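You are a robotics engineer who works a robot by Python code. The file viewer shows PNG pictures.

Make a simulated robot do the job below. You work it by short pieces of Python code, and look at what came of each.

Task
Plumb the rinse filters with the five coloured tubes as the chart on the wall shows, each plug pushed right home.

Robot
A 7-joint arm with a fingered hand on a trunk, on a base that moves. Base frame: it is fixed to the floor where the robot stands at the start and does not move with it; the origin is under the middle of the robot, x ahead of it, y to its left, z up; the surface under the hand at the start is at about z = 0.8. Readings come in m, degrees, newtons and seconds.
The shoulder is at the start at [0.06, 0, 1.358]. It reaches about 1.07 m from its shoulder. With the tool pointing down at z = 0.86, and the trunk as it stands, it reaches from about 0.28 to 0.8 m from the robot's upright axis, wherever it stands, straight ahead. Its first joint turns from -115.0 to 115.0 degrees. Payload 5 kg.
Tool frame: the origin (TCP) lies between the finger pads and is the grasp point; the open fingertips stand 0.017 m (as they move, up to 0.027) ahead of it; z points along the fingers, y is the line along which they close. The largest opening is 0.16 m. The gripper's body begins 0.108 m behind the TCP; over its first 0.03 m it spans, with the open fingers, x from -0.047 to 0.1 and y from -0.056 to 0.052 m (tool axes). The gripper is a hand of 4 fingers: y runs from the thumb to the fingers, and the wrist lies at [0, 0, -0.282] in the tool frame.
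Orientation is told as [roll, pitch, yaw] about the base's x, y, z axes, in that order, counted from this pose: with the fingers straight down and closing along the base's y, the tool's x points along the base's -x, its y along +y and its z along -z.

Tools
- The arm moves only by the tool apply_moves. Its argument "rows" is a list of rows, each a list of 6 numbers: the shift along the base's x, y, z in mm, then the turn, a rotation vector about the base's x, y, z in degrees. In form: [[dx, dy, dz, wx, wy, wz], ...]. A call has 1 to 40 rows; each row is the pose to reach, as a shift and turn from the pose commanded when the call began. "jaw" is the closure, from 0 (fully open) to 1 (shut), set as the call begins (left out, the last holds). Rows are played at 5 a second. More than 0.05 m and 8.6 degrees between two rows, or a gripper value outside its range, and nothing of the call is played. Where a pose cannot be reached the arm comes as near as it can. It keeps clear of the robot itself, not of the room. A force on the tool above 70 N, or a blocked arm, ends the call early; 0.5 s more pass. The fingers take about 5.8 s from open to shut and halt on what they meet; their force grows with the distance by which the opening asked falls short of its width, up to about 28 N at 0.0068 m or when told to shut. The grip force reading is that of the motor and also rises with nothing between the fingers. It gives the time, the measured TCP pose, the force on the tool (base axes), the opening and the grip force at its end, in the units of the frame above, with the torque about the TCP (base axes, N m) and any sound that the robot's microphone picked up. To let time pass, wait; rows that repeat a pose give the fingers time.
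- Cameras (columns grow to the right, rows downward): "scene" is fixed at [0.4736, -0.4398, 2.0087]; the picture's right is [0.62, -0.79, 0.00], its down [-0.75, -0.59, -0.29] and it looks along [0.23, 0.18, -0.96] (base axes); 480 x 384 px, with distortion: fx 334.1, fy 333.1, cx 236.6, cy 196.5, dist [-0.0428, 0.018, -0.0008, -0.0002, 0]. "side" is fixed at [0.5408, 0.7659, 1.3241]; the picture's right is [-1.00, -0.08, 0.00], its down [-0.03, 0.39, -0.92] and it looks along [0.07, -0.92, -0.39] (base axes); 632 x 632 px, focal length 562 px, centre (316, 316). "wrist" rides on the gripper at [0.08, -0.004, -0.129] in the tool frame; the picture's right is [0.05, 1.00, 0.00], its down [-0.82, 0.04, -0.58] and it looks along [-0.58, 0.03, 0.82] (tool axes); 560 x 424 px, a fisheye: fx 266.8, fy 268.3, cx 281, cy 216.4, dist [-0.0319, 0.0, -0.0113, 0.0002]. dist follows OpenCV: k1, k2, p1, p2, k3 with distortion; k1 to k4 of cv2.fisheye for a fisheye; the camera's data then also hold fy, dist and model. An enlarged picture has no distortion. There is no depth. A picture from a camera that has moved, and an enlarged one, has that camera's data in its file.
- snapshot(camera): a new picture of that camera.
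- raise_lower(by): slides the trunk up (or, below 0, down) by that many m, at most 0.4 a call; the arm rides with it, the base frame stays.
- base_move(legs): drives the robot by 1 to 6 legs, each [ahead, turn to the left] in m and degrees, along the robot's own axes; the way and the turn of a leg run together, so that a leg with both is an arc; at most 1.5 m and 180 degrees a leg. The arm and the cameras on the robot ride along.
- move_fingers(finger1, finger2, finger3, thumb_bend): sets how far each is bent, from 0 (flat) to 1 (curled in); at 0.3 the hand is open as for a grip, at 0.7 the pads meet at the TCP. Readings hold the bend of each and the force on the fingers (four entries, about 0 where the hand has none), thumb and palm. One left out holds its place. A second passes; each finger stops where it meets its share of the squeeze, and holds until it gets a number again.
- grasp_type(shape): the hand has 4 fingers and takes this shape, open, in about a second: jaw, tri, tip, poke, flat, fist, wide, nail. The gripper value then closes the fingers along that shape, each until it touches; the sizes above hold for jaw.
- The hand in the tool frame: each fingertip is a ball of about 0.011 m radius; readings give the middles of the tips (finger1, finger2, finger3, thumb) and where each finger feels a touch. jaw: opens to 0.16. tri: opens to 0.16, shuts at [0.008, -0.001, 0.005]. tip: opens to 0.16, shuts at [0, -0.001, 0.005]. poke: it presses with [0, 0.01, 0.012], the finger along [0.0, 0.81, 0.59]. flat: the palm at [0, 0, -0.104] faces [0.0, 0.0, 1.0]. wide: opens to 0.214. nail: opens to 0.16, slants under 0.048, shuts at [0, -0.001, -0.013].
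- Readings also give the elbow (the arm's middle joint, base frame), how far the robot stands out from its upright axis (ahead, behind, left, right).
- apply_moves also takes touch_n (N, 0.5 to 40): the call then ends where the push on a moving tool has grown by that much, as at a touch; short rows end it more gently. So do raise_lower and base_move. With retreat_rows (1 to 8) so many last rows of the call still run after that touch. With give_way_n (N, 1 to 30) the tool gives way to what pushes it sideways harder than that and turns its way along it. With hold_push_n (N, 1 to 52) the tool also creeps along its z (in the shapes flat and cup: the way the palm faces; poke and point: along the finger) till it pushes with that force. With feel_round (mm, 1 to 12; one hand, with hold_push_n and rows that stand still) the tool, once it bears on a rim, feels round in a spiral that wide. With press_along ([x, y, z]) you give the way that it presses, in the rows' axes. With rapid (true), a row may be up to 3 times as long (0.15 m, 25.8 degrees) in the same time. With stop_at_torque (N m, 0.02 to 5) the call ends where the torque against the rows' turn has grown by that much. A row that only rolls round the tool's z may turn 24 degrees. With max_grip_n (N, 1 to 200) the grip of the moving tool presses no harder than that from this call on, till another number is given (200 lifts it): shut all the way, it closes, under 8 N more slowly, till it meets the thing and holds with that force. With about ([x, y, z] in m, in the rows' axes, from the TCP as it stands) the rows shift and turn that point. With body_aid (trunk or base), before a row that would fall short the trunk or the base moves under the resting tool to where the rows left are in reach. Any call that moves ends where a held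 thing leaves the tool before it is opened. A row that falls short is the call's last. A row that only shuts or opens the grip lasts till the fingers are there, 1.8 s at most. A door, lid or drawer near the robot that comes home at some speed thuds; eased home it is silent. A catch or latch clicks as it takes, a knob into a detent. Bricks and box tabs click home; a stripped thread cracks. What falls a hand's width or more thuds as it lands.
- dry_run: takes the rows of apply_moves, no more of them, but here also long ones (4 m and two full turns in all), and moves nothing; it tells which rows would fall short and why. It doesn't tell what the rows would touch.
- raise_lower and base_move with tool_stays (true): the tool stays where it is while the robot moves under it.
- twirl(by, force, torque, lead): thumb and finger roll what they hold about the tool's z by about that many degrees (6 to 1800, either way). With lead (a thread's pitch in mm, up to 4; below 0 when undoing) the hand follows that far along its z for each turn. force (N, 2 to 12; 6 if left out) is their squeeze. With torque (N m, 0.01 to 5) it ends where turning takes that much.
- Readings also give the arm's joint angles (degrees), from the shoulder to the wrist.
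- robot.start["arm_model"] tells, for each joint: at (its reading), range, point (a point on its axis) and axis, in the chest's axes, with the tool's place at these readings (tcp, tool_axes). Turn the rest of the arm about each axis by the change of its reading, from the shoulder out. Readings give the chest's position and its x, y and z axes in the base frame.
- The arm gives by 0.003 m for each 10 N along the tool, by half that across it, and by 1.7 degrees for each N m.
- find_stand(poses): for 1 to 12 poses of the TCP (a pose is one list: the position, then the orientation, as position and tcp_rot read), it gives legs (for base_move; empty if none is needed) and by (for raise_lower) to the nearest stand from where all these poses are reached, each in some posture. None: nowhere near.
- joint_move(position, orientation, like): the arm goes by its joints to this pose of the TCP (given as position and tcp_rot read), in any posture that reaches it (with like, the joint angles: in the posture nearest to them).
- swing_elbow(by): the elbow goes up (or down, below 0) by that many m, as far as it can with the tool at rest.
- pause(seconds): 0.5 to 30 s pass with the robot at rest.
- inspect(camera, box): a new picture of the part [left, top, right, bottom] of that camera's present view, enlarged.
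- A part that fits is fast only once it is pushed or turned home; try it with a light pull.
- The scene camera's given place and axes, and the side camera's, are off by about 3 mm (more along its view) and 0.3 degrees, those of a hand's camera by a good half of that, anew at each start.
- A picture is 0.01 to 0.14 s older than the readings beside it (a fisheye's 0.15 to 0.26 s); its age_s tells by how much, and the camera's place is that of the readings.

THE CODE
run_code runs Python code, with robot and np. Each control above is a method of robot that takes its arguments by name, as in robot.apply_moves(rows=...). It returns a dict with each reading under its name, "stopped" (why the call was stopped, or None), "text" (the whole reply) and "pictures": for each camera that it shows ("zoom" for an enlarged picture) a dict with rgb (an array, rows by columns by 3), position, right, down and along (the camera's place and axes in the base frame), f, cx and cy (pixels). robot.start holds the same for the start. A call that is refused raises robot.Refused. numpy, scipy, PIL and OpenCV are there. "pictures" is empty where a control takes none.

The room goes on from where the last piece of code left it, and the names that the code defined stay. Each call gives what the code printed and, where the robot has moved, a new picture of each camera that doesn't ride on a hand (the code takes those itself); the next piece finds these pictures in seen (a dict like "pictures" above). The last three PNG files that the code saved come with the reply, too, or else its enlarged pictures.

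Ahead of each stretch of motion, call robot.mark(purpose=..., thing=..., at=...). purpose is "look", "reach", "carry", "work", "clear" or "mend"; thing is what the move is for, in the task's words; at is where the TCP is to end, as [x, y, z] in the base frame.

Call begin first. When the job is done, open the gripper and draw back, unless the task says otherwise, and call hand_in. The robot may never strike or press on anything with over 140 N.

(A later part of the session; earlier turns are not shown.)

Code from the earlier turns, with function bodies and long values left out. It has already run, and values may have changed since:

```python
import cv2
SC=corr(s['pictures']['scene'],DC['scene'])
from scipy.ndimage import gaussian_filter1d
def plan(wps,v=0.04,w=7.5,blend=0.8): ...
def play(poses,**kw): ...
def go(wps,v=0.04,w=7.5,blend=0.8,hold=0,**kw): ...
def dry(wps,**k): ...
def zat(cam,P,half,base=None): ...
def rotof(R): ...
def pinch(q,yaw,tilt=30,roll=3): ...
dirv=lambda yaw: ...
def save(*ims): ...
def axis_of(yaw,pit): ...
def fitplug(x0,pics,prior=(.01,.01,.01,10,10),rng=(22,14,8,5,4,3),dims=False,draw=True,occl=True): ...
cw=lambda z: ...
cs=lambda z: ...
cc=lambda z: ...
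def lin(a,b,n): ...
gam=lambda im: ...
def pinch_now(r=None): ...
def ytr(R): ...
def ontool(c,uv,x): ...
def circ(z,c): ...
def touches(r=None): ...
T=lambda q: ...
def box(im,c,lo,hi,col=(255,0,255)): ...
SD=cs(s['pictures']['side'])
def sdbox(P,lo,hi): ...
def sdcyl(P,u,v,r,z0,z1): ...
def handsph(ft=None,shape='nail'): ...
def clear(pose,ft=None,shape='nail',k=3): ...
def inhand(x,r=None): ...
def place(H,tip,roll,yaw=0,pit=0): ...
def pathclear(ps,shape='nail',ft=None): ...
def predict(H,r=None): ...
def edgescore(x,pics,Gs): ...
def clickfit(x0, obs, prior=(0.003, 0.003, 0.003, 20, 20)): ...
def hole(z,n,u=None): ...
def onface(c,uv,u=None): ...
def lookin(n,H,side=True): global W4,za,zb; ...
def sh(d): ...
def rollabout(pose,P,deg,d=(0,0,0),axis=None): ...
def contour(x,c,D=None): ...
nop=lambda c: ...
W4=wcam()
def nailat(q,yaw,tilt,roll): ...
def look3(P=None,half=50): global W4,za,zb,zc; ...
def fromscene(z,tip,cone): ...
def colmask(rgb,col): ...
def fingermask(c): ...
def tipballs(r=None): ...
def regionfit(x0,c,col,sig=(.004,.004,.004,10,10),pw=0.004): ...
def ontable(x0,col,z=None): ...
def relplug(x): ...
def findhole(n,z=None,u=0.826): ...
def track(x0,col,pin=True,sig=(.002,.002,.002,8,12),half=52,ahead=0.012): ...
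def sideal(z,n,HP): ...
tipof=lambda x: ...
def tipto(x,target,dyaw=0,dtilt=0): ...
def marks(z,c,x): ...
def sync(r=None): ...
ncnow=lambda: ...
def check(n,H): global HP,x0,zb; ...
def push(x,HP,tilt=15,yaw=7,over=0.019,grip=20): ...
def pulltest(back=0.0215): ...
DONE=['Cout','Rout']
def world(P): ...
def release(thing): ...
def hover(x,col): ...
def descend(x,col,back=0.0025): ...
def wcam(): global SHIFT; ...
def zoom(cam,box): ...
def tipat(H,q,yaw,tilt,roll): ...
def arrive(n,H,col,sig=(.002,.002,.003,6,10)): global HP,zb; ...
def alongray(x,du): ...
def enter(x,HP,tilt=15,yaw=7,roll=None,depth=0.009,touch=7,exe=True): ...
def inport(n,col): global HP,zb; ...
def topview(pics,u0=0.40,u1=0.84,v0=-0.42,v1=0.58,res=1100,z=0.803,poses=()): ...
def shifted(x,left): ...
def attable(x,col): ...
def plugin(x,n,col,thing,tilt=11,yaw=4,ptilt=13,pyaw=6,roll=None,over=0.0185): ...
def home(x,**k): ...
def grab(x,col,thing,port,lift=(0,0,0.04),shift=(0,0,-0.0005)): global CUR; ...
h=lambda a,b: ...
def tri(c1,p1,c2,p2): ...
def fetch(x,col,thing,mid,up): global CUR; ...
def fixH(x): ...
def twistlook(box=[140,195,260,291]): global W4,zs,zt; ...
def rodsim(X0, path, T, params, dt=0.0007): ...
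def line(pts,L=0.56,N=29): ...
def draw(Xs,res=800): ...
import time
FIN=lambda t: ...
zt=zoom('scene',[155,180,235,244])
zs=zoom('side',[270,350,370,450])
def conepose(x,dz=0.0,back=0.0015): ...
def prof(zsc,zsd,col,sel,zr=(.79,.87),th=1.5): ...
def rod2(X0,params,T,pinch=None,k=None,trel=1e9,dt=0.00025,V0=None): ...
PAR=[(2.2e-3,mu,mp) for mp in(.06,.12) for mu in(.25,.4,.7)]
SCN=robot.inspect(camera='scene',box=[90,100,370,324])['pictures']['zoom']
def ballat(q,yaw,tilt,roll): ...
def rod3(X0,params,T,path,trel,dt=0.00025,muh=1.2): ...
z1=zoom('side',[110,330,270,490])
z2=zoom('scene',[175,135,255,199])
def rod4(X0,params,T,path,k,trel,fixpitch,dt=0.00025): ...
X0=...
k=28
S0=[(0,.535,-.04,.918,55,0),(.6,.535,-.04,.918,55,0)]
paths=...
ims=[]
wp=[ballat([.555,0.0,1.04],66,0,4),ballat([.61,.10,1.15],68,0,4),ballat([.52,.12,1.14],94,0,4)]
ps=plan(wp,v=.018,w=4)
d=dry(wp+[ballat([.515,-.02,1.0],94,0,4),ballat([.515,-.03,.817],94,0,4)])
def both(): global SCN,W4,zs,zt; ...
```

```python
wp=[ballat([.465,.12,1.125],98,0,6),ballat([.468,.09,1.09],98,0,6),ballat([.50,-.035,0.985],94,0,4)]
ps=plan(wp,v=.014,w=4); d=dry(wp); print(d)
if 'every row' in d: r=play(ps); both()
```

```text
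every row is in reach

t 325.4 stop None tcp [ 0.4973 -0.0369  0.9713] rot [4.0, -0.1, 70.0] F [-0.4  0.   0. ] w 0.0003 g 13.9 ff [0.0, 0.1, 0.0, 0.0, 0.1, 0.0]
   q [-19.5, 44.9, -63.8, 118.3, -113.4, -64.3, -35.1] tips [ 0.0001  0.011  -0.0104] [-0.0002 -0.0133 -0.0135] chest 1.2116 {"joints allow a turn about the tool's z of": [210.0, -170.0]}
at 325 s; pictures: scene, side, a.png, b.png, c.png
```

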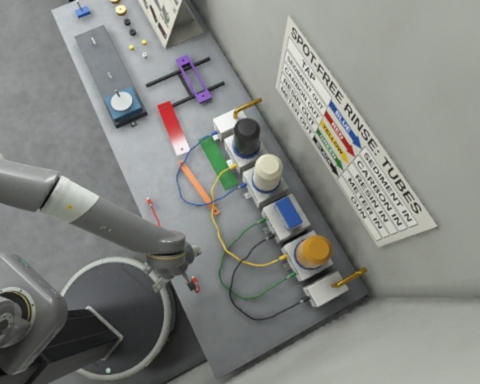

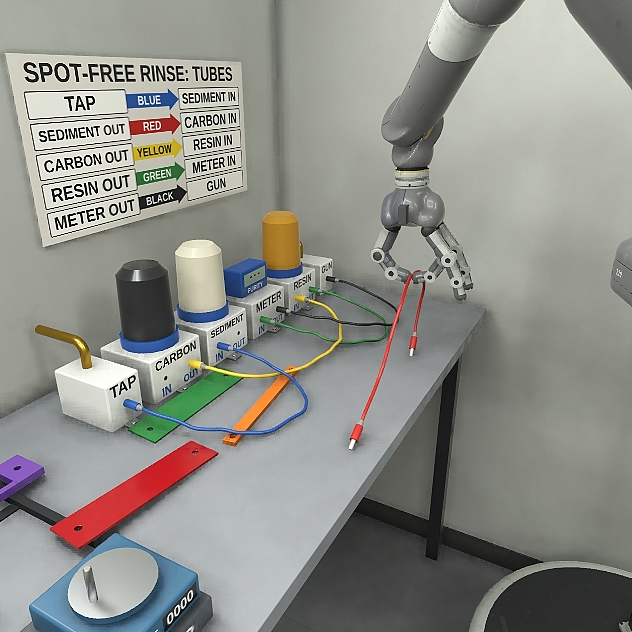

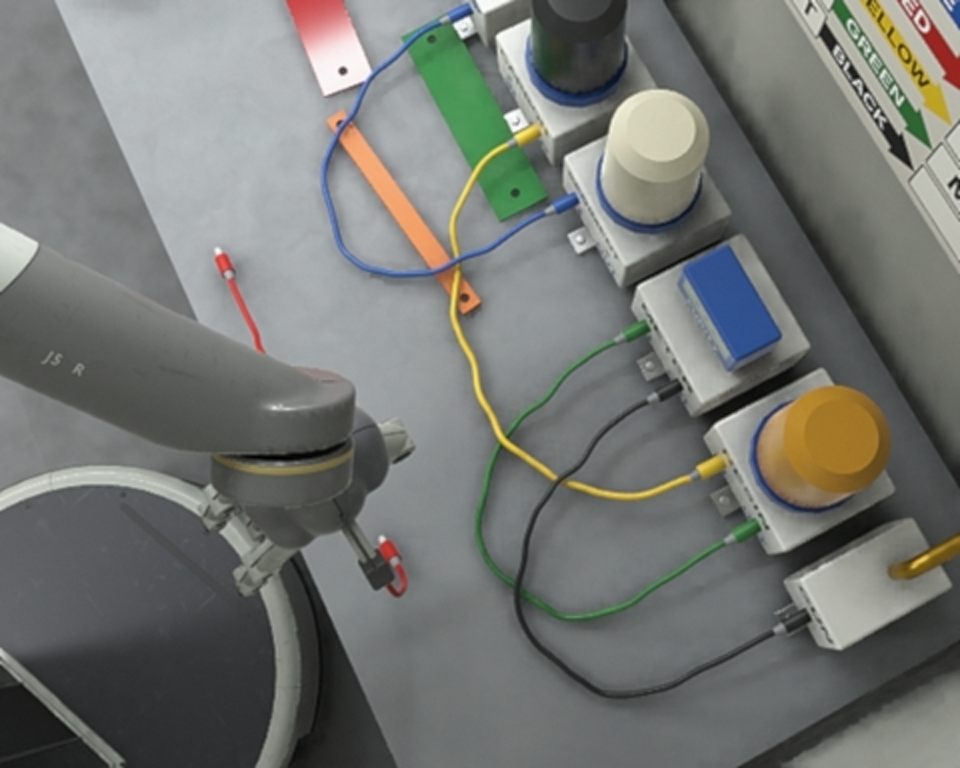

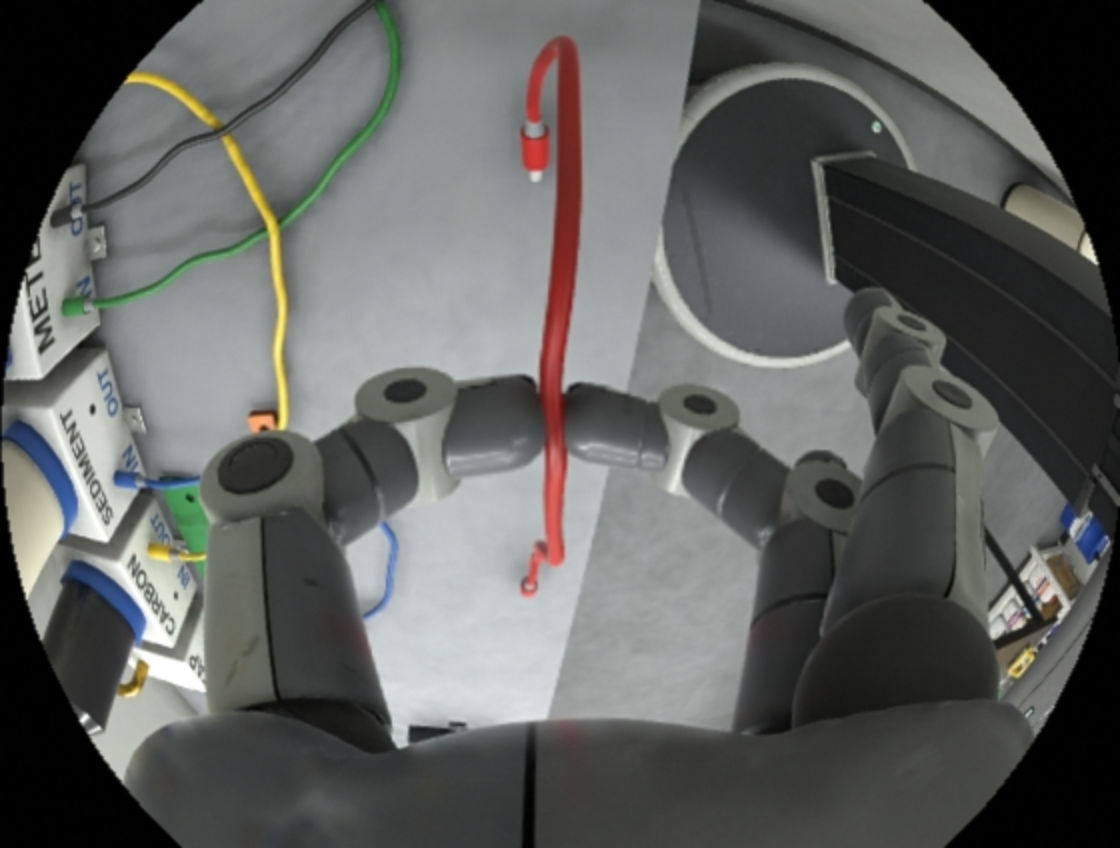

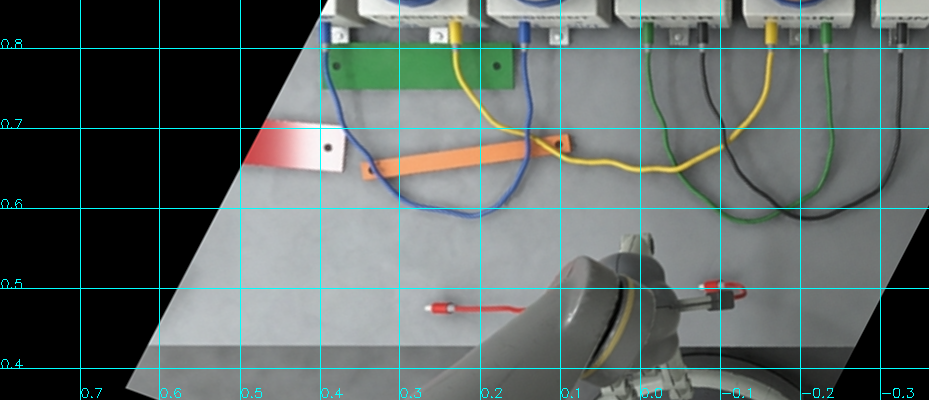

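```python
X0=line([(.475,.268,.803),(.475,.22,.806),(.48,.12,.86),(.495,.02,.965),(.5,-.035,.988),(.5,-.09,.97),(.5,-.135,.92),(.502,-.145,.86),(.503,-.115,.82),(.503,-.075,.803)],L=0.6,N=49); k=int(np.argmin(np.linalg.norm(X0-[.5,-.035,.988],axis=1))); print(k,X0[-1]); k=28
PAR=[(2.2e-3,mu,mp) for mp in(.06,.12) for mu in(.35,.55,.8)]
S0=[(0,.5,-.035,.988,92,0),(.5,.5,-.035,.988,92,0)]
paths={'a':S0+[(1.5,.50,-.055,1.04,92,-15),(2.3,.495,-.05,.99,90,-15),(3.5,.49,.01,.89,88,-8),(4.3,.49,.015,.817,88,0)],
'b':S0+[(1.5,.50,-.075,1.04,92,-20),(2.3,.49,-.06,.99,90,-20),(3.5,.485,.0,.89,88,-10),(4.3,.49,-.01,.817,88,0)],
'c':S0+[(1.5,.49,.0,1.02,90,-10),(2.5,.48,.05,.97,88,-10),(3.5,.485,.04,.89,88,-5),(4.3,.49,.02,.817,88,0)]}
ims=[]
for n,p in paths.items():
    X,o=rod4(X0,PAR,5.6,p,k,4.8,False); X2,o2=rod4(X0,PAR,5.6,p,k,4.8,True); ims.append(np.vstack([draw(X),draw(X2)])); print(n,o[:,1,-1].round(2).tolist(),'\n',o2[:,1,-1].round(2).tolist())
save(*ims)
```

```text
29 [ 0.5029 -0.1171  0.8228]
a [[0.5, -0.12, 0.82], [0.51, -0.19, 0.81], [0.5, -0.18, 0.82], [0.51, -0.21, 0.85], [0.5, -0.18, 0.8], [0.5, -0.22, 0.8], [0.5, -0.22, 0.8], [0.5, -0.22, 0.8], [0.5, -0.23, 0.8], [0.5, -0.23, 0.8], [0.49, -0.24, 0.8], [0.49, -0.24, 0.8]] 
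 [[0.5, -0.12, 0.82], [0.5, -0.18, 0.81], [0.51, -0.22, 0.86], [0.51, -0.24, 0.89], [0.5, -0.23, 0.86], [0.49, -0.23, 0.83], [0.49, -0.22, 0.8], [0.49, -0.22, 0.8], [0.49, -0.23, 0.8], [0.49, -0.23, 0.8], [0.49, -0.24, 0.8], [0.49, -0.24, 0.8]]
b [[0.5, -0.12, 0.82], [0.51, -0.2, 0.81], [0.5, -0.19, 0.82], [0.51, -0.22, 0.85], [0.5, -0.2, 0.8], [0.5, -0.23, 0.8], [0.49, -0.23, 0.8], [0.49, -0.24, 0.8], [0.49, -0.25, 0.8], [0.49, -0.26, 0.8], [0.49, -0.26, 0.8], [0.49, -0.26, 0.8]] 
 [[0.5, -0.12, 0.82], [0.5, -0.18, 0.81], [0.51, -0.23, 0.86], [0.51, -0.26, 0.9], [0.5, -0.25, 0.87], [0.49, -0.24, 0.84], [0.48, -0.23, 0.8], [0.48, -0.23, 0.8], [0.48, -0.25, 0.8], [0.48, -0.26, 0.8], [0.48, -0.26, 0.8], [0.48, -0.26, 0.8]]
c [[0.5, -0.12, 0.82], [0.51, -0.19, 0.81], [0.5, -0.16, 0.81], [0.49, -0.14, 0.82], [0.49, -0.13, 0.8], [0.49, -0.14, 0.8], [0.49, -0.17, 0.8], [0.49, -0.19, 0.8], [0.48, -0.22, 0.8], [0.48, -0.23, 0.8], [0.48, -0.23, 0.8], [0.48, -0.23, 0.8]] 
 [[0.5, -0.12, 0.82], [0.5, -0.18, 0.81], [0.5, -0.19, 0.84], [0.49, -0.18, 0.86], [0.48, -0.15, 0.84], [0.48, -0.13, 0.82], [0.47, -0.16, 0.8], [0.47, -0.19, 0.8], [0.47, -0.22, 0.8], [0.47, -0.23, 0.8], [0.47, -0.23, 0.8], [0.47, -0.23, 0.8]]
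at 325 s; pictures: a.png, b.png, c.png
```

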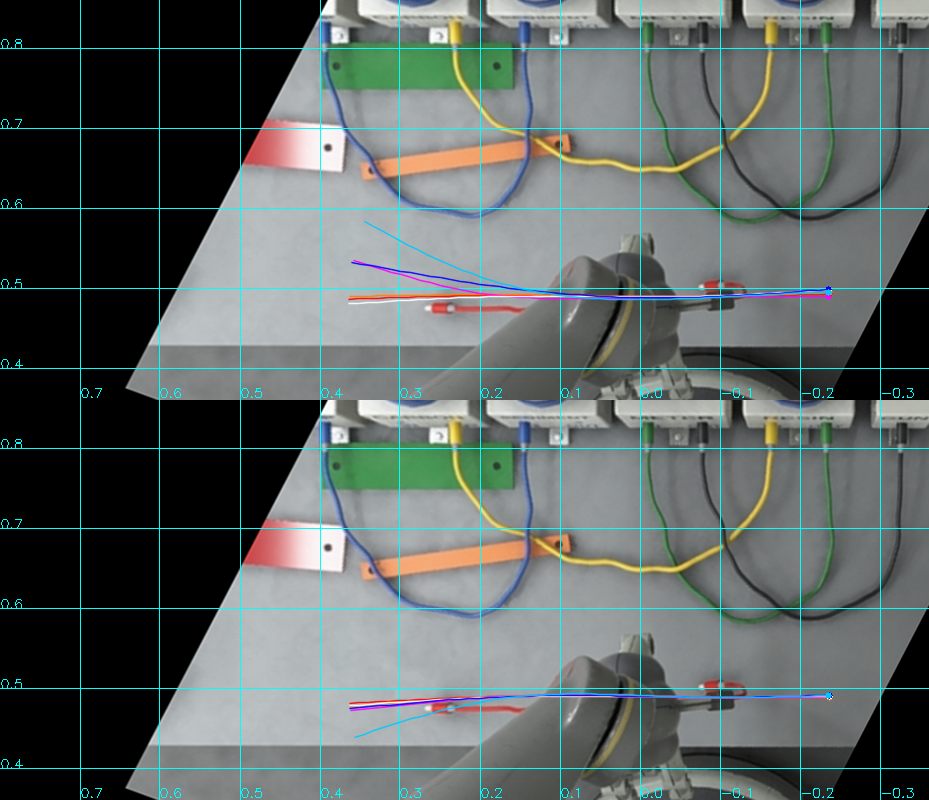

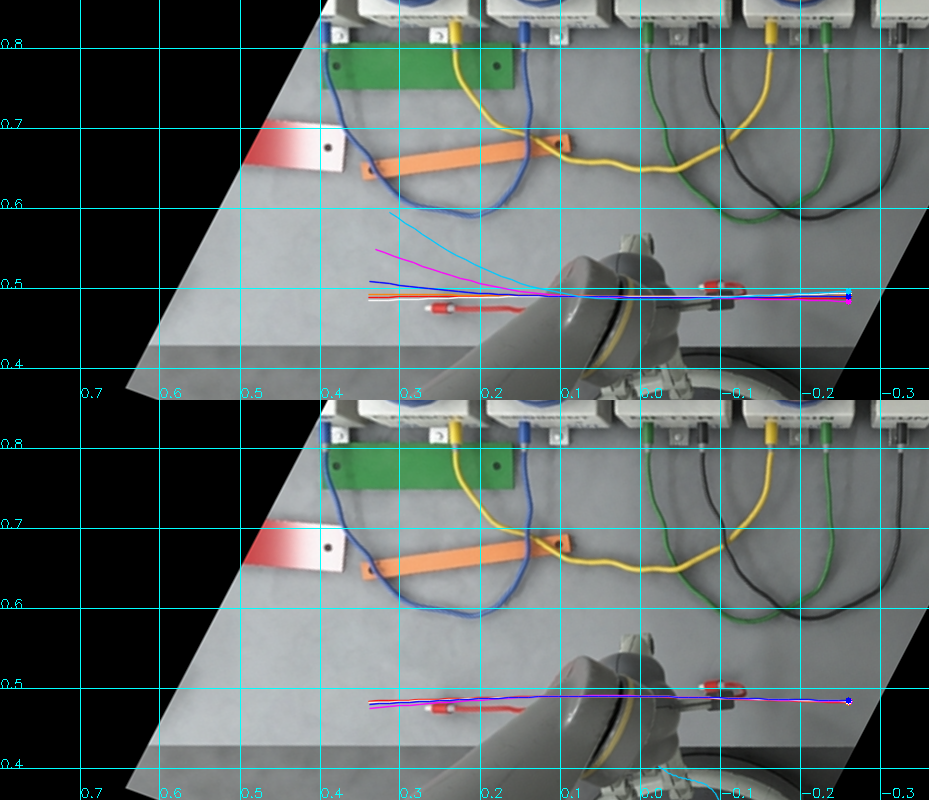

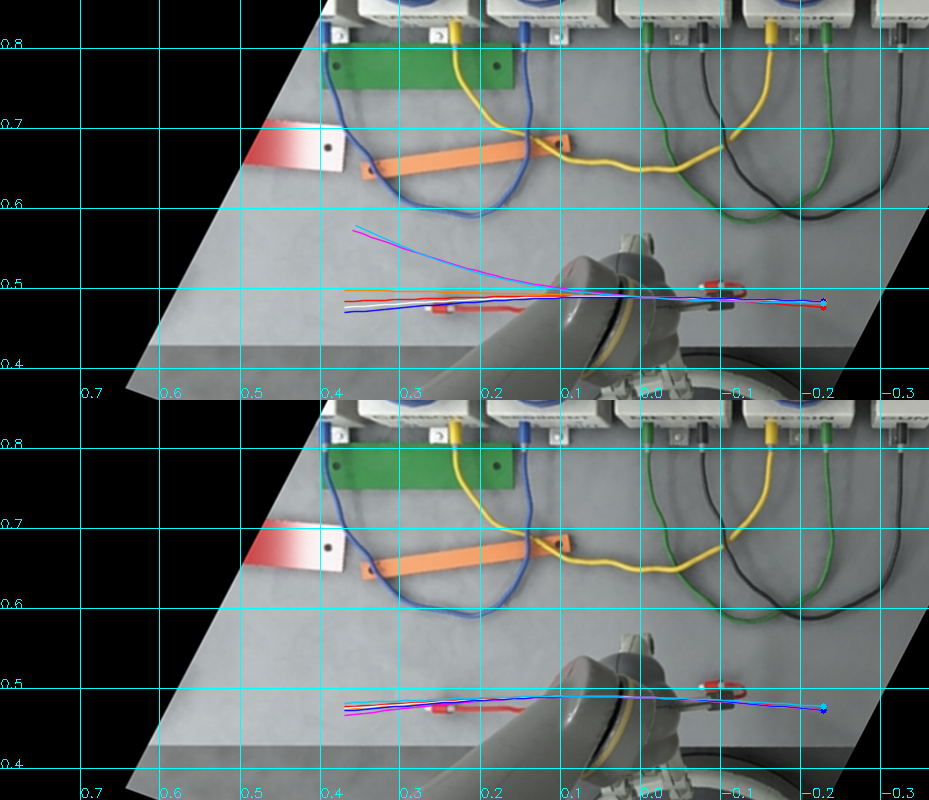

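```python
wp=[ballat([.505,-.05,1.065],92,-14,4),ballat([.50,-.045,1.015],90,-15,4),ballat([.495,.02,0.935],88,-10,4)]
ps=plan(wp,v=.012,w=3); d=dry(wp); print(d)
if 'every row' in d: r=play(ps); both()
```

```text
every row is in reach

t 330.2 stop None tcp [0.4924 0.0181 0.9217] rot [4.1, 9.8, 64.8] F [ 0.   0.4 -0.4] w 0.0003 g 14.1 ff [0.0, 0.0, 0.1, 0.1, 0.0, 0.0]
   q [-31.2, 53.2, -62.2, 119.7, -113.5, -56.5, -20.9] tips [ 0.0001  0.0102 -0.0123] [-0.0002 -0.0133 -0.0135] chest 1.2116 {"joints allow a turn about the tool's z of": [190.0, -180.0]}
at 330 s; pictures: scene, side, a.png, b.png, c.png
```

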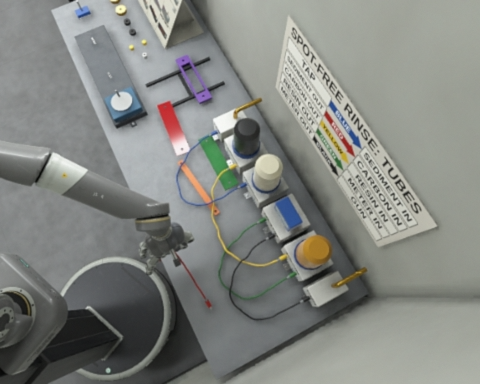

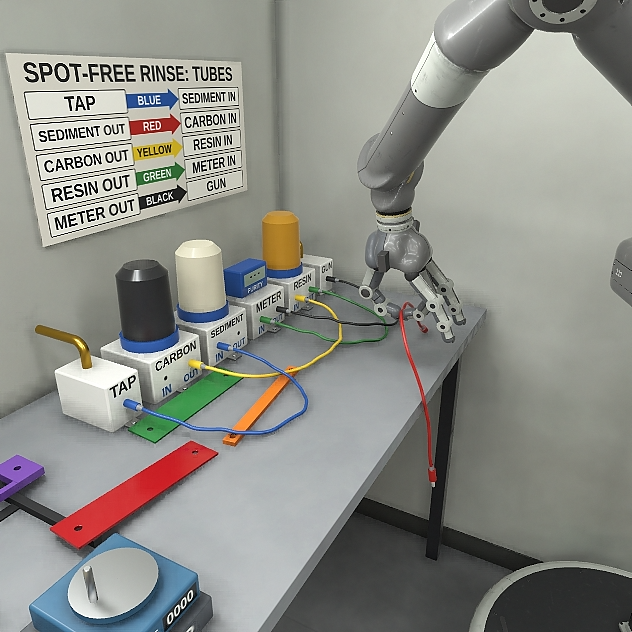

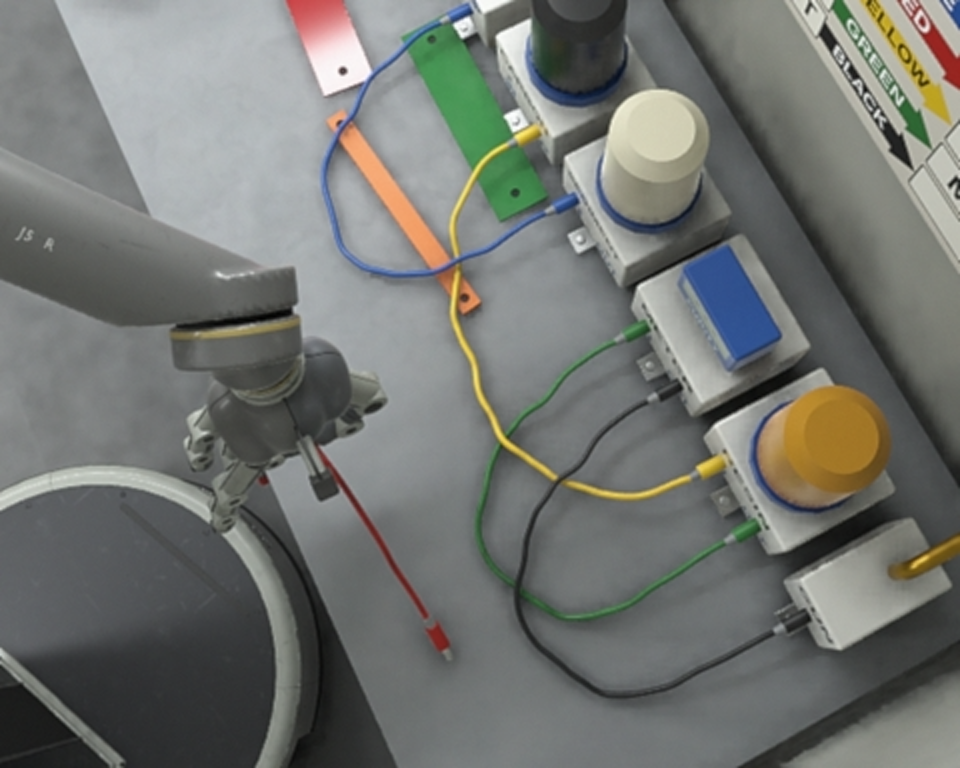

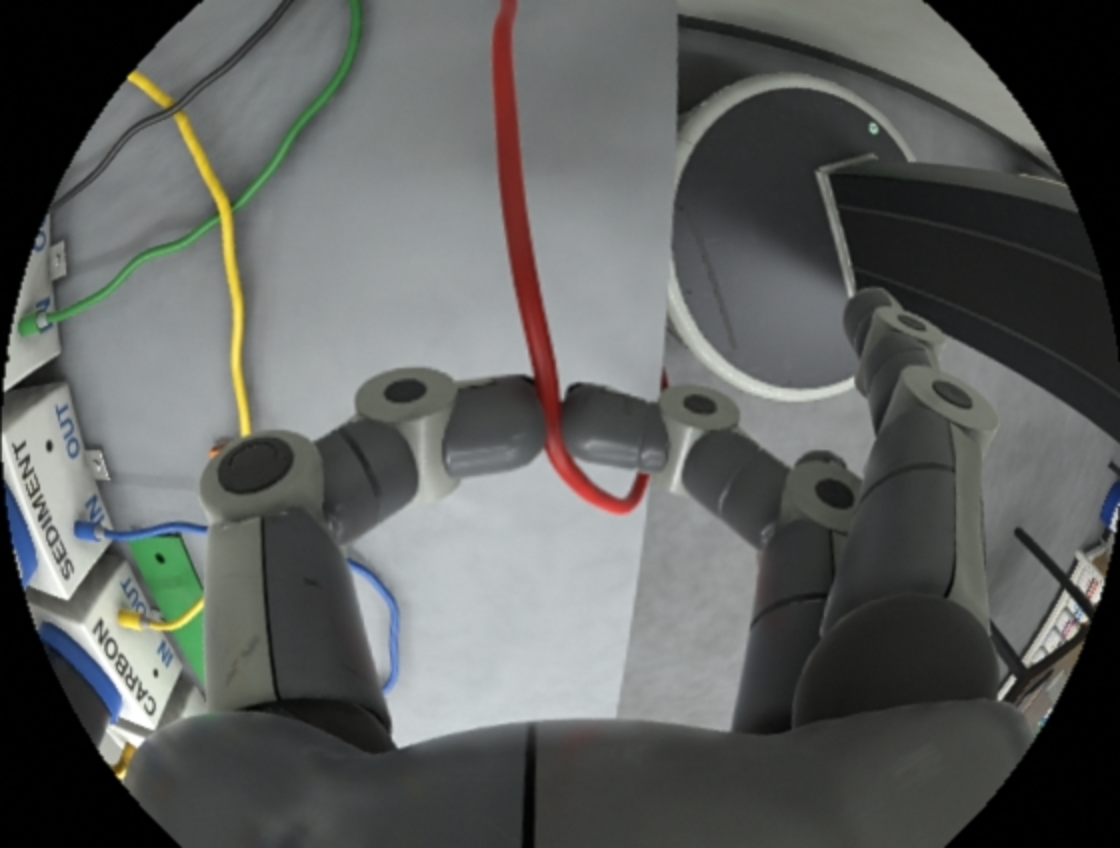

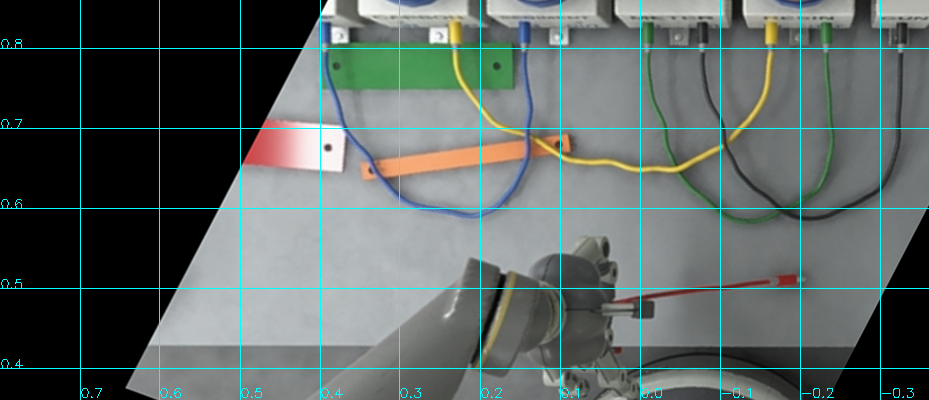

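```python
oL=tri(cs(SD),(313,391),cc(SC),(178,193.5)); oS=tri(cs(SD),(381,298),cc(SC),(189,245.5)); oL2=tri(cs(SD),(432,475),cc(SC),(161,259)); print(oL,oS,oL2)
def rod5(X0,P,knots,paths,k,dt=0.001,ds=0.025,damp=1.2):
    # P: (B,5) Lg3,mu,mp,fixpitch,yawoff ; paths: (B,K,5)
    B=len(P); N=X0.shape[-2]; X=np.broadcast_to(X0,(B,N,3)).astype(np.float32).transpose(2,1,0).copy(); Vv=np.zeros_like(X); P=P.astype(np.float32)
    Lg3,mu,mp,fx,yo=P.T; m=np.ones((N,B),np.float32); m[1]+=mp/ds; m[-2]+=mp/ds; g=9.81; ts=np.arange(0,knots[-1],dt); out=[]
    Wt=np.array([gaussian_filter1d(np.interp(ts,knots,np.eye(len(knots))[j]),150,mode='nearest') for j in range(len(knots))]).T.astype(np.float32); PP=np.broadcast_to(paths,(B,len(knots),5)).astype(np.float32).transpose(1,2,0).reshape(len(knots),-1)
    for i,tt in enumerate(ts):
        p=(Wt[i]@PP).reshape(5,B)
        if i==0: off=X[:,k]-p[:3]
        e=X[:,1:]-X[:,:-1]; l=np.sqrt((e*e).sum(0)); t=e/l; f=(g*15/ds/ds)*(l-ds)*t
        kk=(t[:,1:]-t[:,:-1])*(g/ds**3*Lg3); q=np.zeros_like(t); q[:,1:]+=kk; q[:,:-1]-=kk; f+=q-t*(q*t).sum(0)
        F=np.zeros_like(X); F[:,:-1]+=f; F[:,1:]-=f; Vv+=dt*F/m; Vv[2]-=g*dt; Vv*=1-(6 if tt<0.8 else damp)*dt; Vv[:,1:-1]+=0.02*(Vv[:,2:]+Vv[:,:-2]-2*Vv[:,1:-1])
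        n=np.zeros_like(X); n[0]=np.minimum(X[0]-0.45,0); n[2]=X[2]-np.clip(X[2],.776,.778); dn=np.sqrt((n*n).sum(0))+1e-9; n/=dn
        vn=(Vv*n).sum(0); jn=np.maximum(np.minimum((0.025-dn)/dt,0.2)-vn,0); vt=Vv-vn*n; s=np.sqrt((vt*vt).sum(0))+1e-12
        Vv=vt*np.maximum(1-mu*jn/s,0)+(vn+jn)*n
        c=p[:3]+off*np.float32(max(0,1-tt/0.4)); Vv[:,k]=0.3*(c-X[:,k])/dt; y=np.radians(p[3]+yo); pt=np.radians(p[4])
        for lt,w in((np.array([-np.sin(y),np.cos(y),0*y]),1),(np.array([-np.cos(y)*np.sin(pt),-np.sin(y)*np.sin(pt),np.cos(pt)]),fx)):
            a=w*0.5*(-0.3*((X[:,k+1]-X[:,k-1])*lt).sum(0)/dt-((Vv[:,k+1]-Vv[:,k-1])*lt).sum(0))*lt; Vv[:,k+1]+=a; Vv[:,k-1]-=a
        X+=dt*Vv
        if i%250==0: out.append(X.transpose(2,1,0).copy())
    return X.transpose(2,1,0),np.array(out)
Xf=line([(.52,.23,.82),(.52,.22,1.05),(.52,.16,1.135),(.52,.08,1.135),(.52,.0,1.08),(.52,-.03,.93)],L=.6,N=25); print(Xf[14])
P=np.array([(l,mu,mp,fx,0) for l in(1.2e-3,2e-3) for mp in(.06,.15) for fx in(0,1) for mu in(.4,.8)])
kn=[0,2.5,3.3,4,6.4,7.4]; pa=np.array([(.517,.118,1.142,94,0)]*2+[(.465,.12,1.128,98,0),(.468,.09,1.093,98,0),(.5,-.035,.988,94,0),(.5,-.035,.988,94,0)])
t0=time.time(); X,o=rod5(Xf,P,kn,pa,14); print(time.time()-t0)
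for j,p in enumerate(P): print(p,o[9,j,1].round(3),o[9,j,-2].round(3),'|',X[j,1].round(3),X[j,-2].round(3))
```

```text
(array([0.5745, 0.211 , 0.8472]), array([-1.2, -0.2, -1.6,  2.1])) (array([0.5429, 0.0037, 0.9464]), array([-0.2, -0. , -0.3,  0.3])) (array([0.4001, 0.0669, 0.6418]), array([ 0., -0.,  0., -0.]))
[0.52   0.1443 1.135 ]
0.9228601455688477
[0.0012 0.4    0.06   0.     0.    ] [0.512 0.196 0.838] [0.524 0.007 0.963] | [0.482 0.225 0.806] [ 0.495 -0.07   0.82 ]
[0.0012 0.8    0.06   0.     0.    ] [0.512 0.196 0.838] [0.524 0.007 0.963] | [0.414 0.041 0.697] [ 0.493 -0.07   0.82 ]
[0.0012 0.4    0.06   1.     0.    ] [0.511 0.206 0.845] [0.524 0.011 0.955] | [0.41  0.081 0.718] [ 0.503 -0.124  0.825]
[0.0012 0.8    0.06   1.     0.    ] [0.511 0.206 0.845] [0.524 0.011 0.955] | [0.461 0.188 0.803] [ 0.507 -0.128  0.825]
[0.0012 0.4    0.15   0.     0.    ] [0.513 0.187 0.834] [0.523 0.031 0.949] | [0.481 0.215 0.803] [ 0.491 -0.052  0.816]
[0.0012 0.8    0.15   0.     0.    ] [0.513 0.187 0.834] [0.523 0.031 0.949] | [0.478 0.171 0.803] [ 0.49  -0.054  0.816]
[0.0012 0.4    0.15   1.     0.    ] [0.512 0.195 0.839] [0.523 0.031 0.946] | [0.451 0.216 0.803] [ 0.5   -0.098  0.821]
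[0.0012 0.8    0.15   1.     0.    ] [0.512 0.195 0.839] [0.523 0.031 0.946] | [0.455 0.174 0.803] [ 0.497 -0.101  0.821]
[0.002 0.4   0.06  0.    0.   ] [0.51  0.222 0.846] [ 0.527 -0.031  0.991] | [0.412 0.101 0.724] [ 0.506 -0.177  0.826]
[0.002 0.8   0.06  0.    0.   ] [0.51  0.222 0.846] [ 0.527 -0.031  0.991] | [0.41  0.087 0.714] [ 0.5   -0.117  0.826]
[0.002 0.4   0.06  1.    0.   ] [0.509 0.239 0.859] [ 0.526 -0.016  0.973] | [0.412 0.1   0.724] [ 0.505 -0.179  0.826]
[0.002 0.8   0.06  1.    0.   ] [0.509 0.239 0.859] [ 0.526 -0.016  0.973] | [0.411 0.132 0.739] [ 0.51  -0.174  0.826]
[0.002 0.4   0.15  0.    0.   ] [0.511 0.21  0.842] [ 0.525 -0.002  0.968] | [0.407 0.054 0.699] [ 0.503 -0.17   0.826]
[0.002 0.8   0.15  0.    0.   ] [0.511 0.21  0.842] [ 0.525 -0.002  0.968] | [0.465 0.196 0.803] [ 0.498 -0.084  0.821]
[0.002 0.4   0.15  1.    0.   ] [0.51 0.22 0.85] [0.525 0.001 0.961] | [0.415 0.092 0.721] [ 0.501 -0.139  0.826]
[0.002 0.8   0.15  1.    0.   ] [0.51 0.22 0.85] [0.525 0.001 0.961] | [0.416 0.082 0.719] [ 0.507 -0.14   0.826]
at 330 s; pictures: none, as the robot has not moved
```

```python
rg=np.random.default_rng(1)
def samp(n): return np.c_[rg.uniform(1.3e-3,2.3e-3,n),np.linspace(.3,.95,n),rg.uniform(.08,.2,n),(np.arange(n)%3>0)*1.,np.where(np.arange(n)%2,1,-1)*rg.uniform(2,9,n)]
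kn=[0,1.2,2.4,3.6,4.8,6.0,6.4]
def mk(z):
    u0,v0,y0,t0,u1,v1,z1,y1,t1,u2,v2,z2,y2,t2,u3,v3,z3,y3,t3,u4,v4,y4=z
    return np.array([(u0,v0,1.145,y0,t0)]*2+[(u1,v1,z1,y1,t1),(u2,v2,z2,y2,t2),(u3,v3,max(z3,.835),y3,t3)]+[(u4,v4,.82,y4,0)]*2)
def costs(X,o):
    L,R=X[:,1],X[:,-2]; hz=lambda a,lo,hi:np.maximum(lo-a,0)+np.maximum(a-hi,0)
    c=hz(L[:,0],.49,.535)+hz(R[:,0],.49,.53)+.5*hz(L[:,1],.24,.42)+hz(R[:,1],-.3,-.12)+hz(L[:,1]-R[:,1],.54,1)
    c+=2*hz(o[5:,:,:,0].min((0,2)),.465,1)+hz(np.where(o[5:,:,:,2]<.82,o[5:,:,:,0],0).max((0,2)),0,.585); return c
mu_=np.array([.53,.2,90,5, .53,.08,1.04,90,-10, .525,.05,.95,90,-25, .52,.06,.86,90,-12, .515,-.02,90.]); sg=np.array([.01,.06,4,8, .01,.05,.025,4,8, .01,.05,.03,4,7, .01,.05,.02,4,7, .008,.03,3.])
t0=time.time()
for it in range(6):
    Z=mu_+sg*rg.standard_normal((36,22)); Z[0]=mu_; Z[:,[3,8,13,18]]=np.clip(Z[:,[3,8,13,18]],-32,25); Ps=samp(12); paths=np.repeat(np.array([mk(z) for z in Z]),12,0)
    X0b=Xf[None]+(paths[:,0,:3]-Xf[14])[:,None]; X,o=rod5(X0b,np.tile(Ps,(36,1)),kn,paths,14); c=costs(X,o).reshape(36,12)
    ln=np.array([np.linalg.norm(np.diff(np.vstack([[.495,.02,.938],mk(z)[:,:3]]),axis=0),axis=1).sum() for z in Z]); J=c.mean(1)+.3*c.max(1)+.02*ln; el=Z[np.argsort(J)[:8]]
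    print(it,J[0].round(4),np.sort(J)[:4].round(4),round(time.time()-t0)); mu_=el.mean(0); sg=.6*sg+.45*el.std(0)
print(mk(mu_).round(3))
Ps=samp(60); pa=mk(mu_); X,o=rod5(Xf+pa[0,:3]-Xf[14],Ps,kn,pa,14); print(costs(X,o).round(3)); save(draw(X[::4]))
```

```text
0 0.4275 [0.1458 0.1896 0.194  0.2123] 2
1 0.1941 [0.0837 0.0867 0.1201 0.1615] 5
2 0.1755 [0.1623 0.1672 0.1683 0.1699] 7
3 0.162 [0.0979 0.0989 0.1452 0.1521] 9
4 0.3049 [0.0696 0.1343 0.154  0.1639] 11
5 0.3549 [0.1129 0.1243 0.1302 0.1344] 12
[[  0.537   0.292   1.145  84.722   3.46 ]
 [  0.537   0.292   1.145  84.722   3.46 ]
 [  0.513   0.024   1.033  87.888   5.879]
 [  0.504   0.008   0.943  94.497 -24.984]
 [  0.519  -0.      0.854  89.783  -6.916]
 [  0.507   0.035   0.82   89.29    0.   ]
 [  0.507   0.035   0.82   89.29    0.   ]]
[0.009 0.005 0.022 0.14  0.01  0.    0.028 0.005 0.365 0.    0.025 0.009 0.02  0.002 0.285 0.    0.364 0.013 0.008 0.    0.295 0.001 0.368 0.    0.019 0.009
 0.012 0.    0.011 0.007 0.018 0.    0.02  0.133 0.025 0.    0.013 0.    0.041 0.001 0.247 0.016 0.033 0.003 0.146 0.    0.12  0.005 0.029 0.    0.135 0.004
 0.022 0.016 0.006 0.007 0.032 0.927 0.054 0.001]
at 330 s; pictures: a.png
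```

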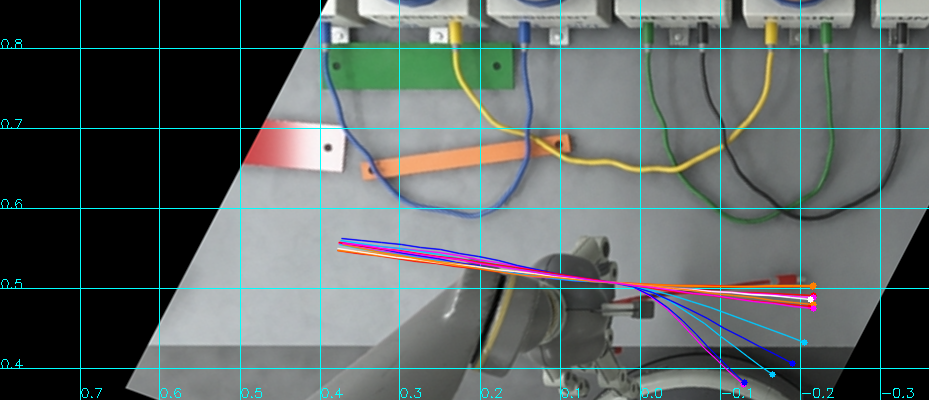

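```python
wp=[ballat([.485,.11,1.10],87,0,4),ballat([.495,.20,1.16],86,4,4),ballat([.532,.29,1.145],86,4,4)]
ps=plan(wp,v=.014,w=3,blend=1.5); d=dry(wp+[ballat([.513,.02,1.04],88,-22,4)]); print(d)
if 'every row' in d: r=play(ps); both()
```

```text
every row is in reach

t 338.7 stop None tcp [0.5289 0.2903 1.1309] rot [4.2, -3.8, 61.8] F [-0.9  0.1  0.4] w 0.0003 g 13.5 ff [0.1, 0.0, 0.0, 0.0, 0.0, 0.1]
   q [-48.6, 38.9, -67.1, 94.8, -111.3, -90.8, 27.6] tips [-0.0002  0.0103 -0.0114] [-0.0002 -0.0133 -0.0135] chest 1.2115 {"joints allow a turn about the tool's z of": [140.0, -210.0]}
at 339 s; pictures: scene, side, a.png, b.png, c.png
```

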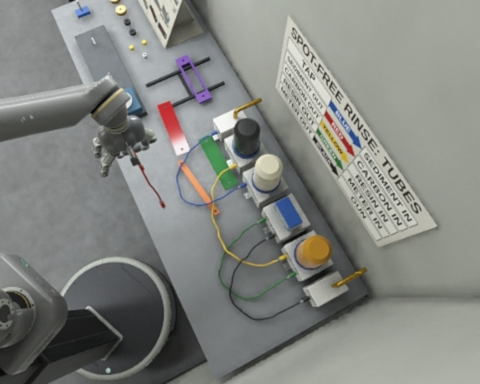

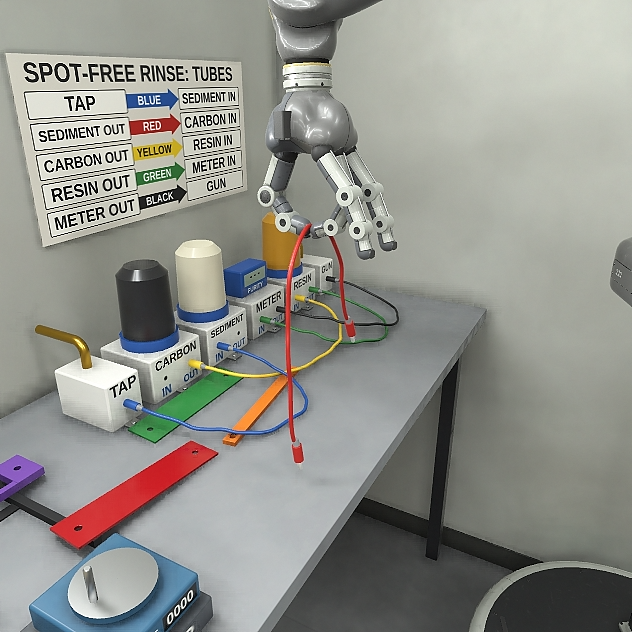

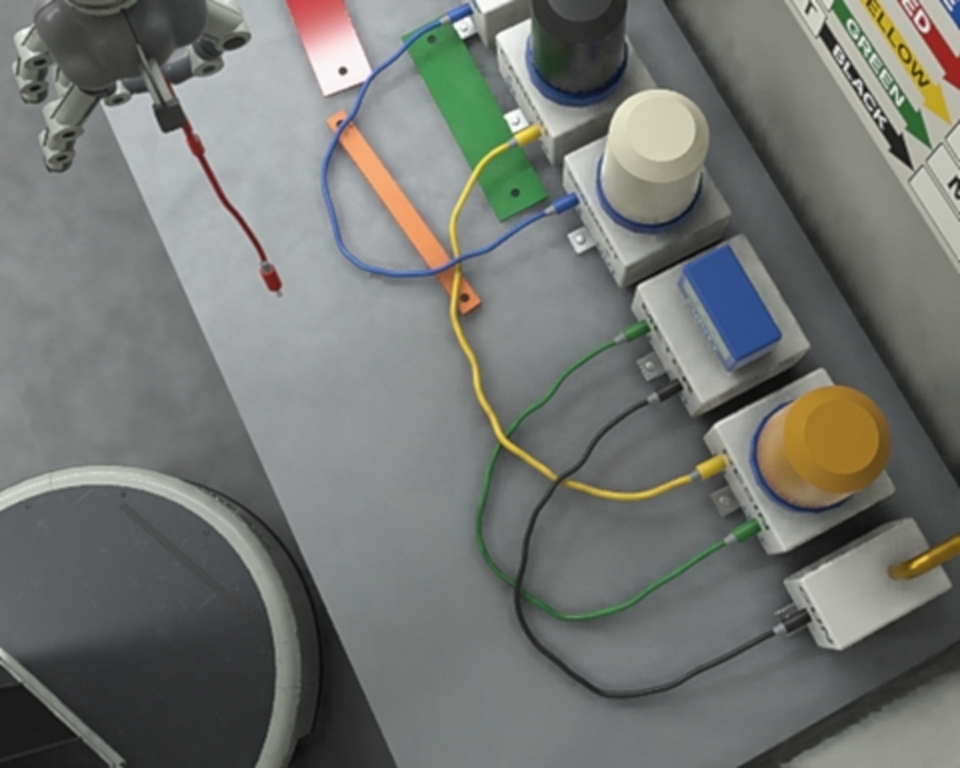

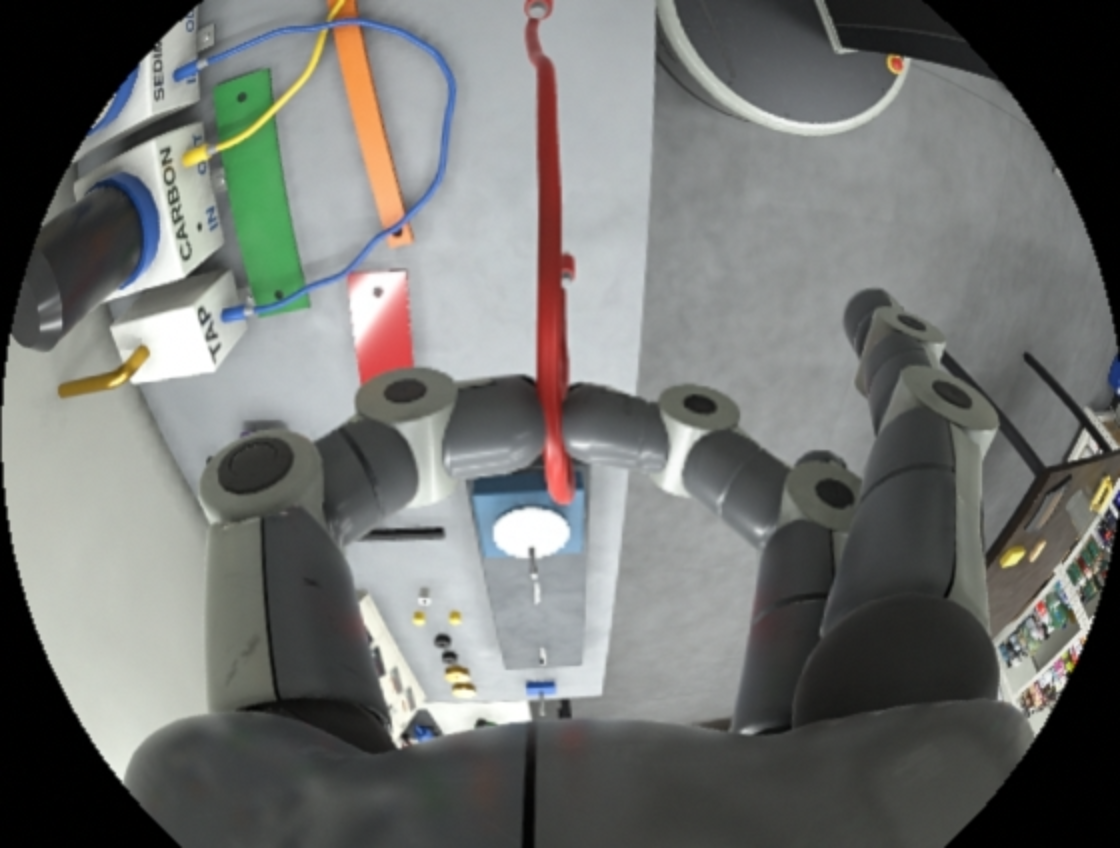

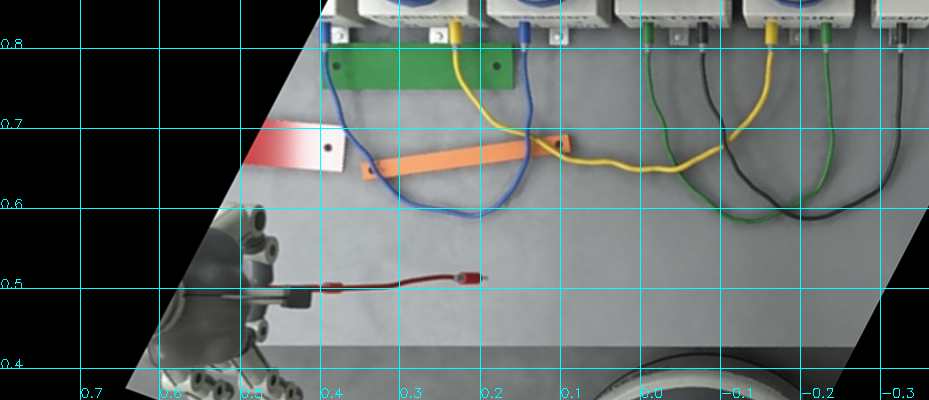

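```python
ims=[]
for j in range(6):
    s_=robot.snapshot(camera='side'); ims.append(s_['pictures']['side']['rgb'][200:520,220:400]); print(s_.get('clock'),end=' '); time.sleep(0.15)
w_=wcam(); sc_=robot.snapshot(camera='scene')['pictures']['scene']
save(np.hstack(ims),w_,cv2.resize(sc_['rgb'],None,fx=2,fy=2))
```

```text
None None None None None None
at 341 s; pictures: a.png, b.png, c.png
```

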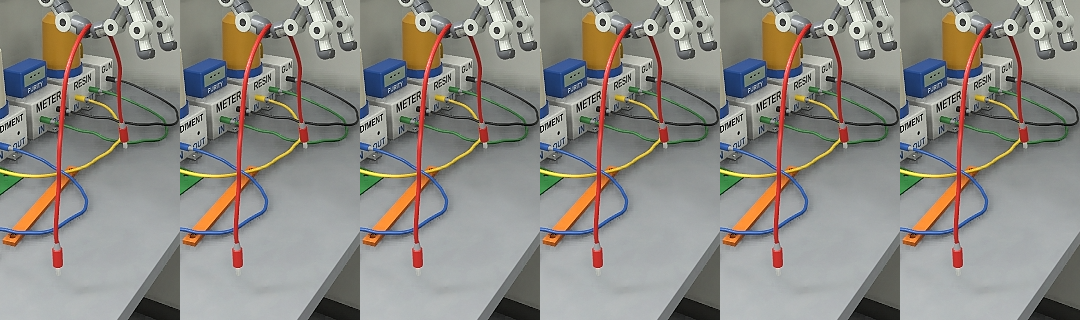

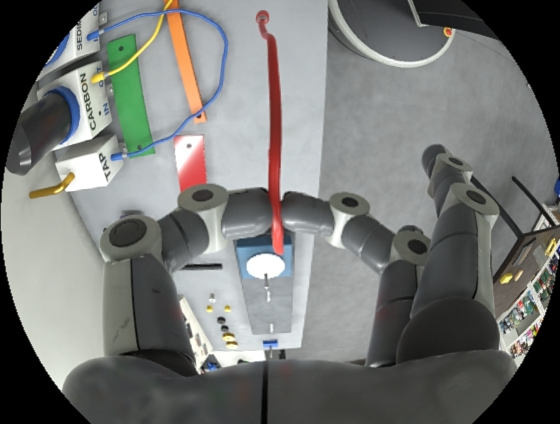

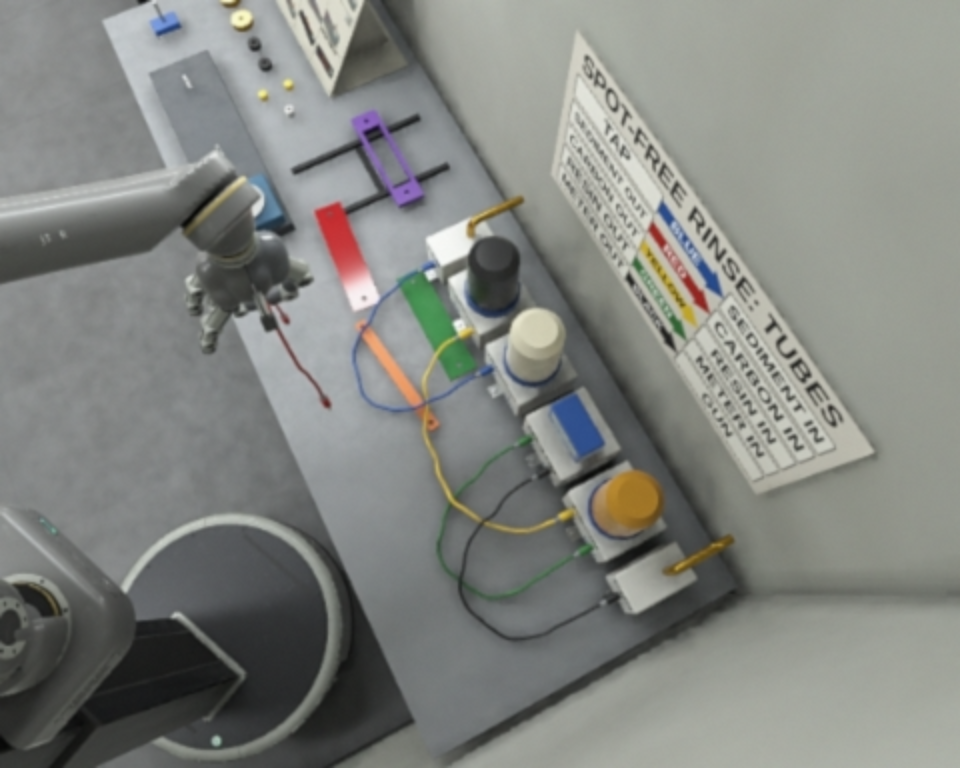

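```python
print(tri(cs(SD),(278,457),cc(SC),(142,159)),tri(cs(SD),(343,335),cc(SC),(163,200.5)))
wp=[ballat([.53,.26,1.118],87,3,4),ballat([.522,.17,1.075],88,-6,4),ballat([.516,.095,1.035],89,-22,4)]
ps=plan(wp,v=.012,w=3); r=play(ps); both()
```

```text
(array([0.5212, 0.3991, 0.8584]), array([ 0.2,  0. ,  0.3, -0.5])) (array([0.5329, 0.1818, 0.9455]), array([ 0.4,  0. ,  0.5, -0.6]))
t 345.8 stop None tcp [0.5134 0.0882 1.0236] rot [4.4, 22.0, 66.4] F [-1.3  0.6  0.2] w 0.0003 g 14.2 ff [0.0, 0.0, 0.0, 0.1, 0.0, 0.0]
   q [-48.4, 55.1, -74.0, 109.9, -124.5, -73.3, 5.8] tips [-0.0005  0.0103 -0.0124] [-0.0002 -0.0133 -0.0135] chest 1.2125 {"joints allow a turn about the tool's z of": [170.0, -200.0]}
at 346 s; pictures: scene, side, a.png, b.png, c.png
```

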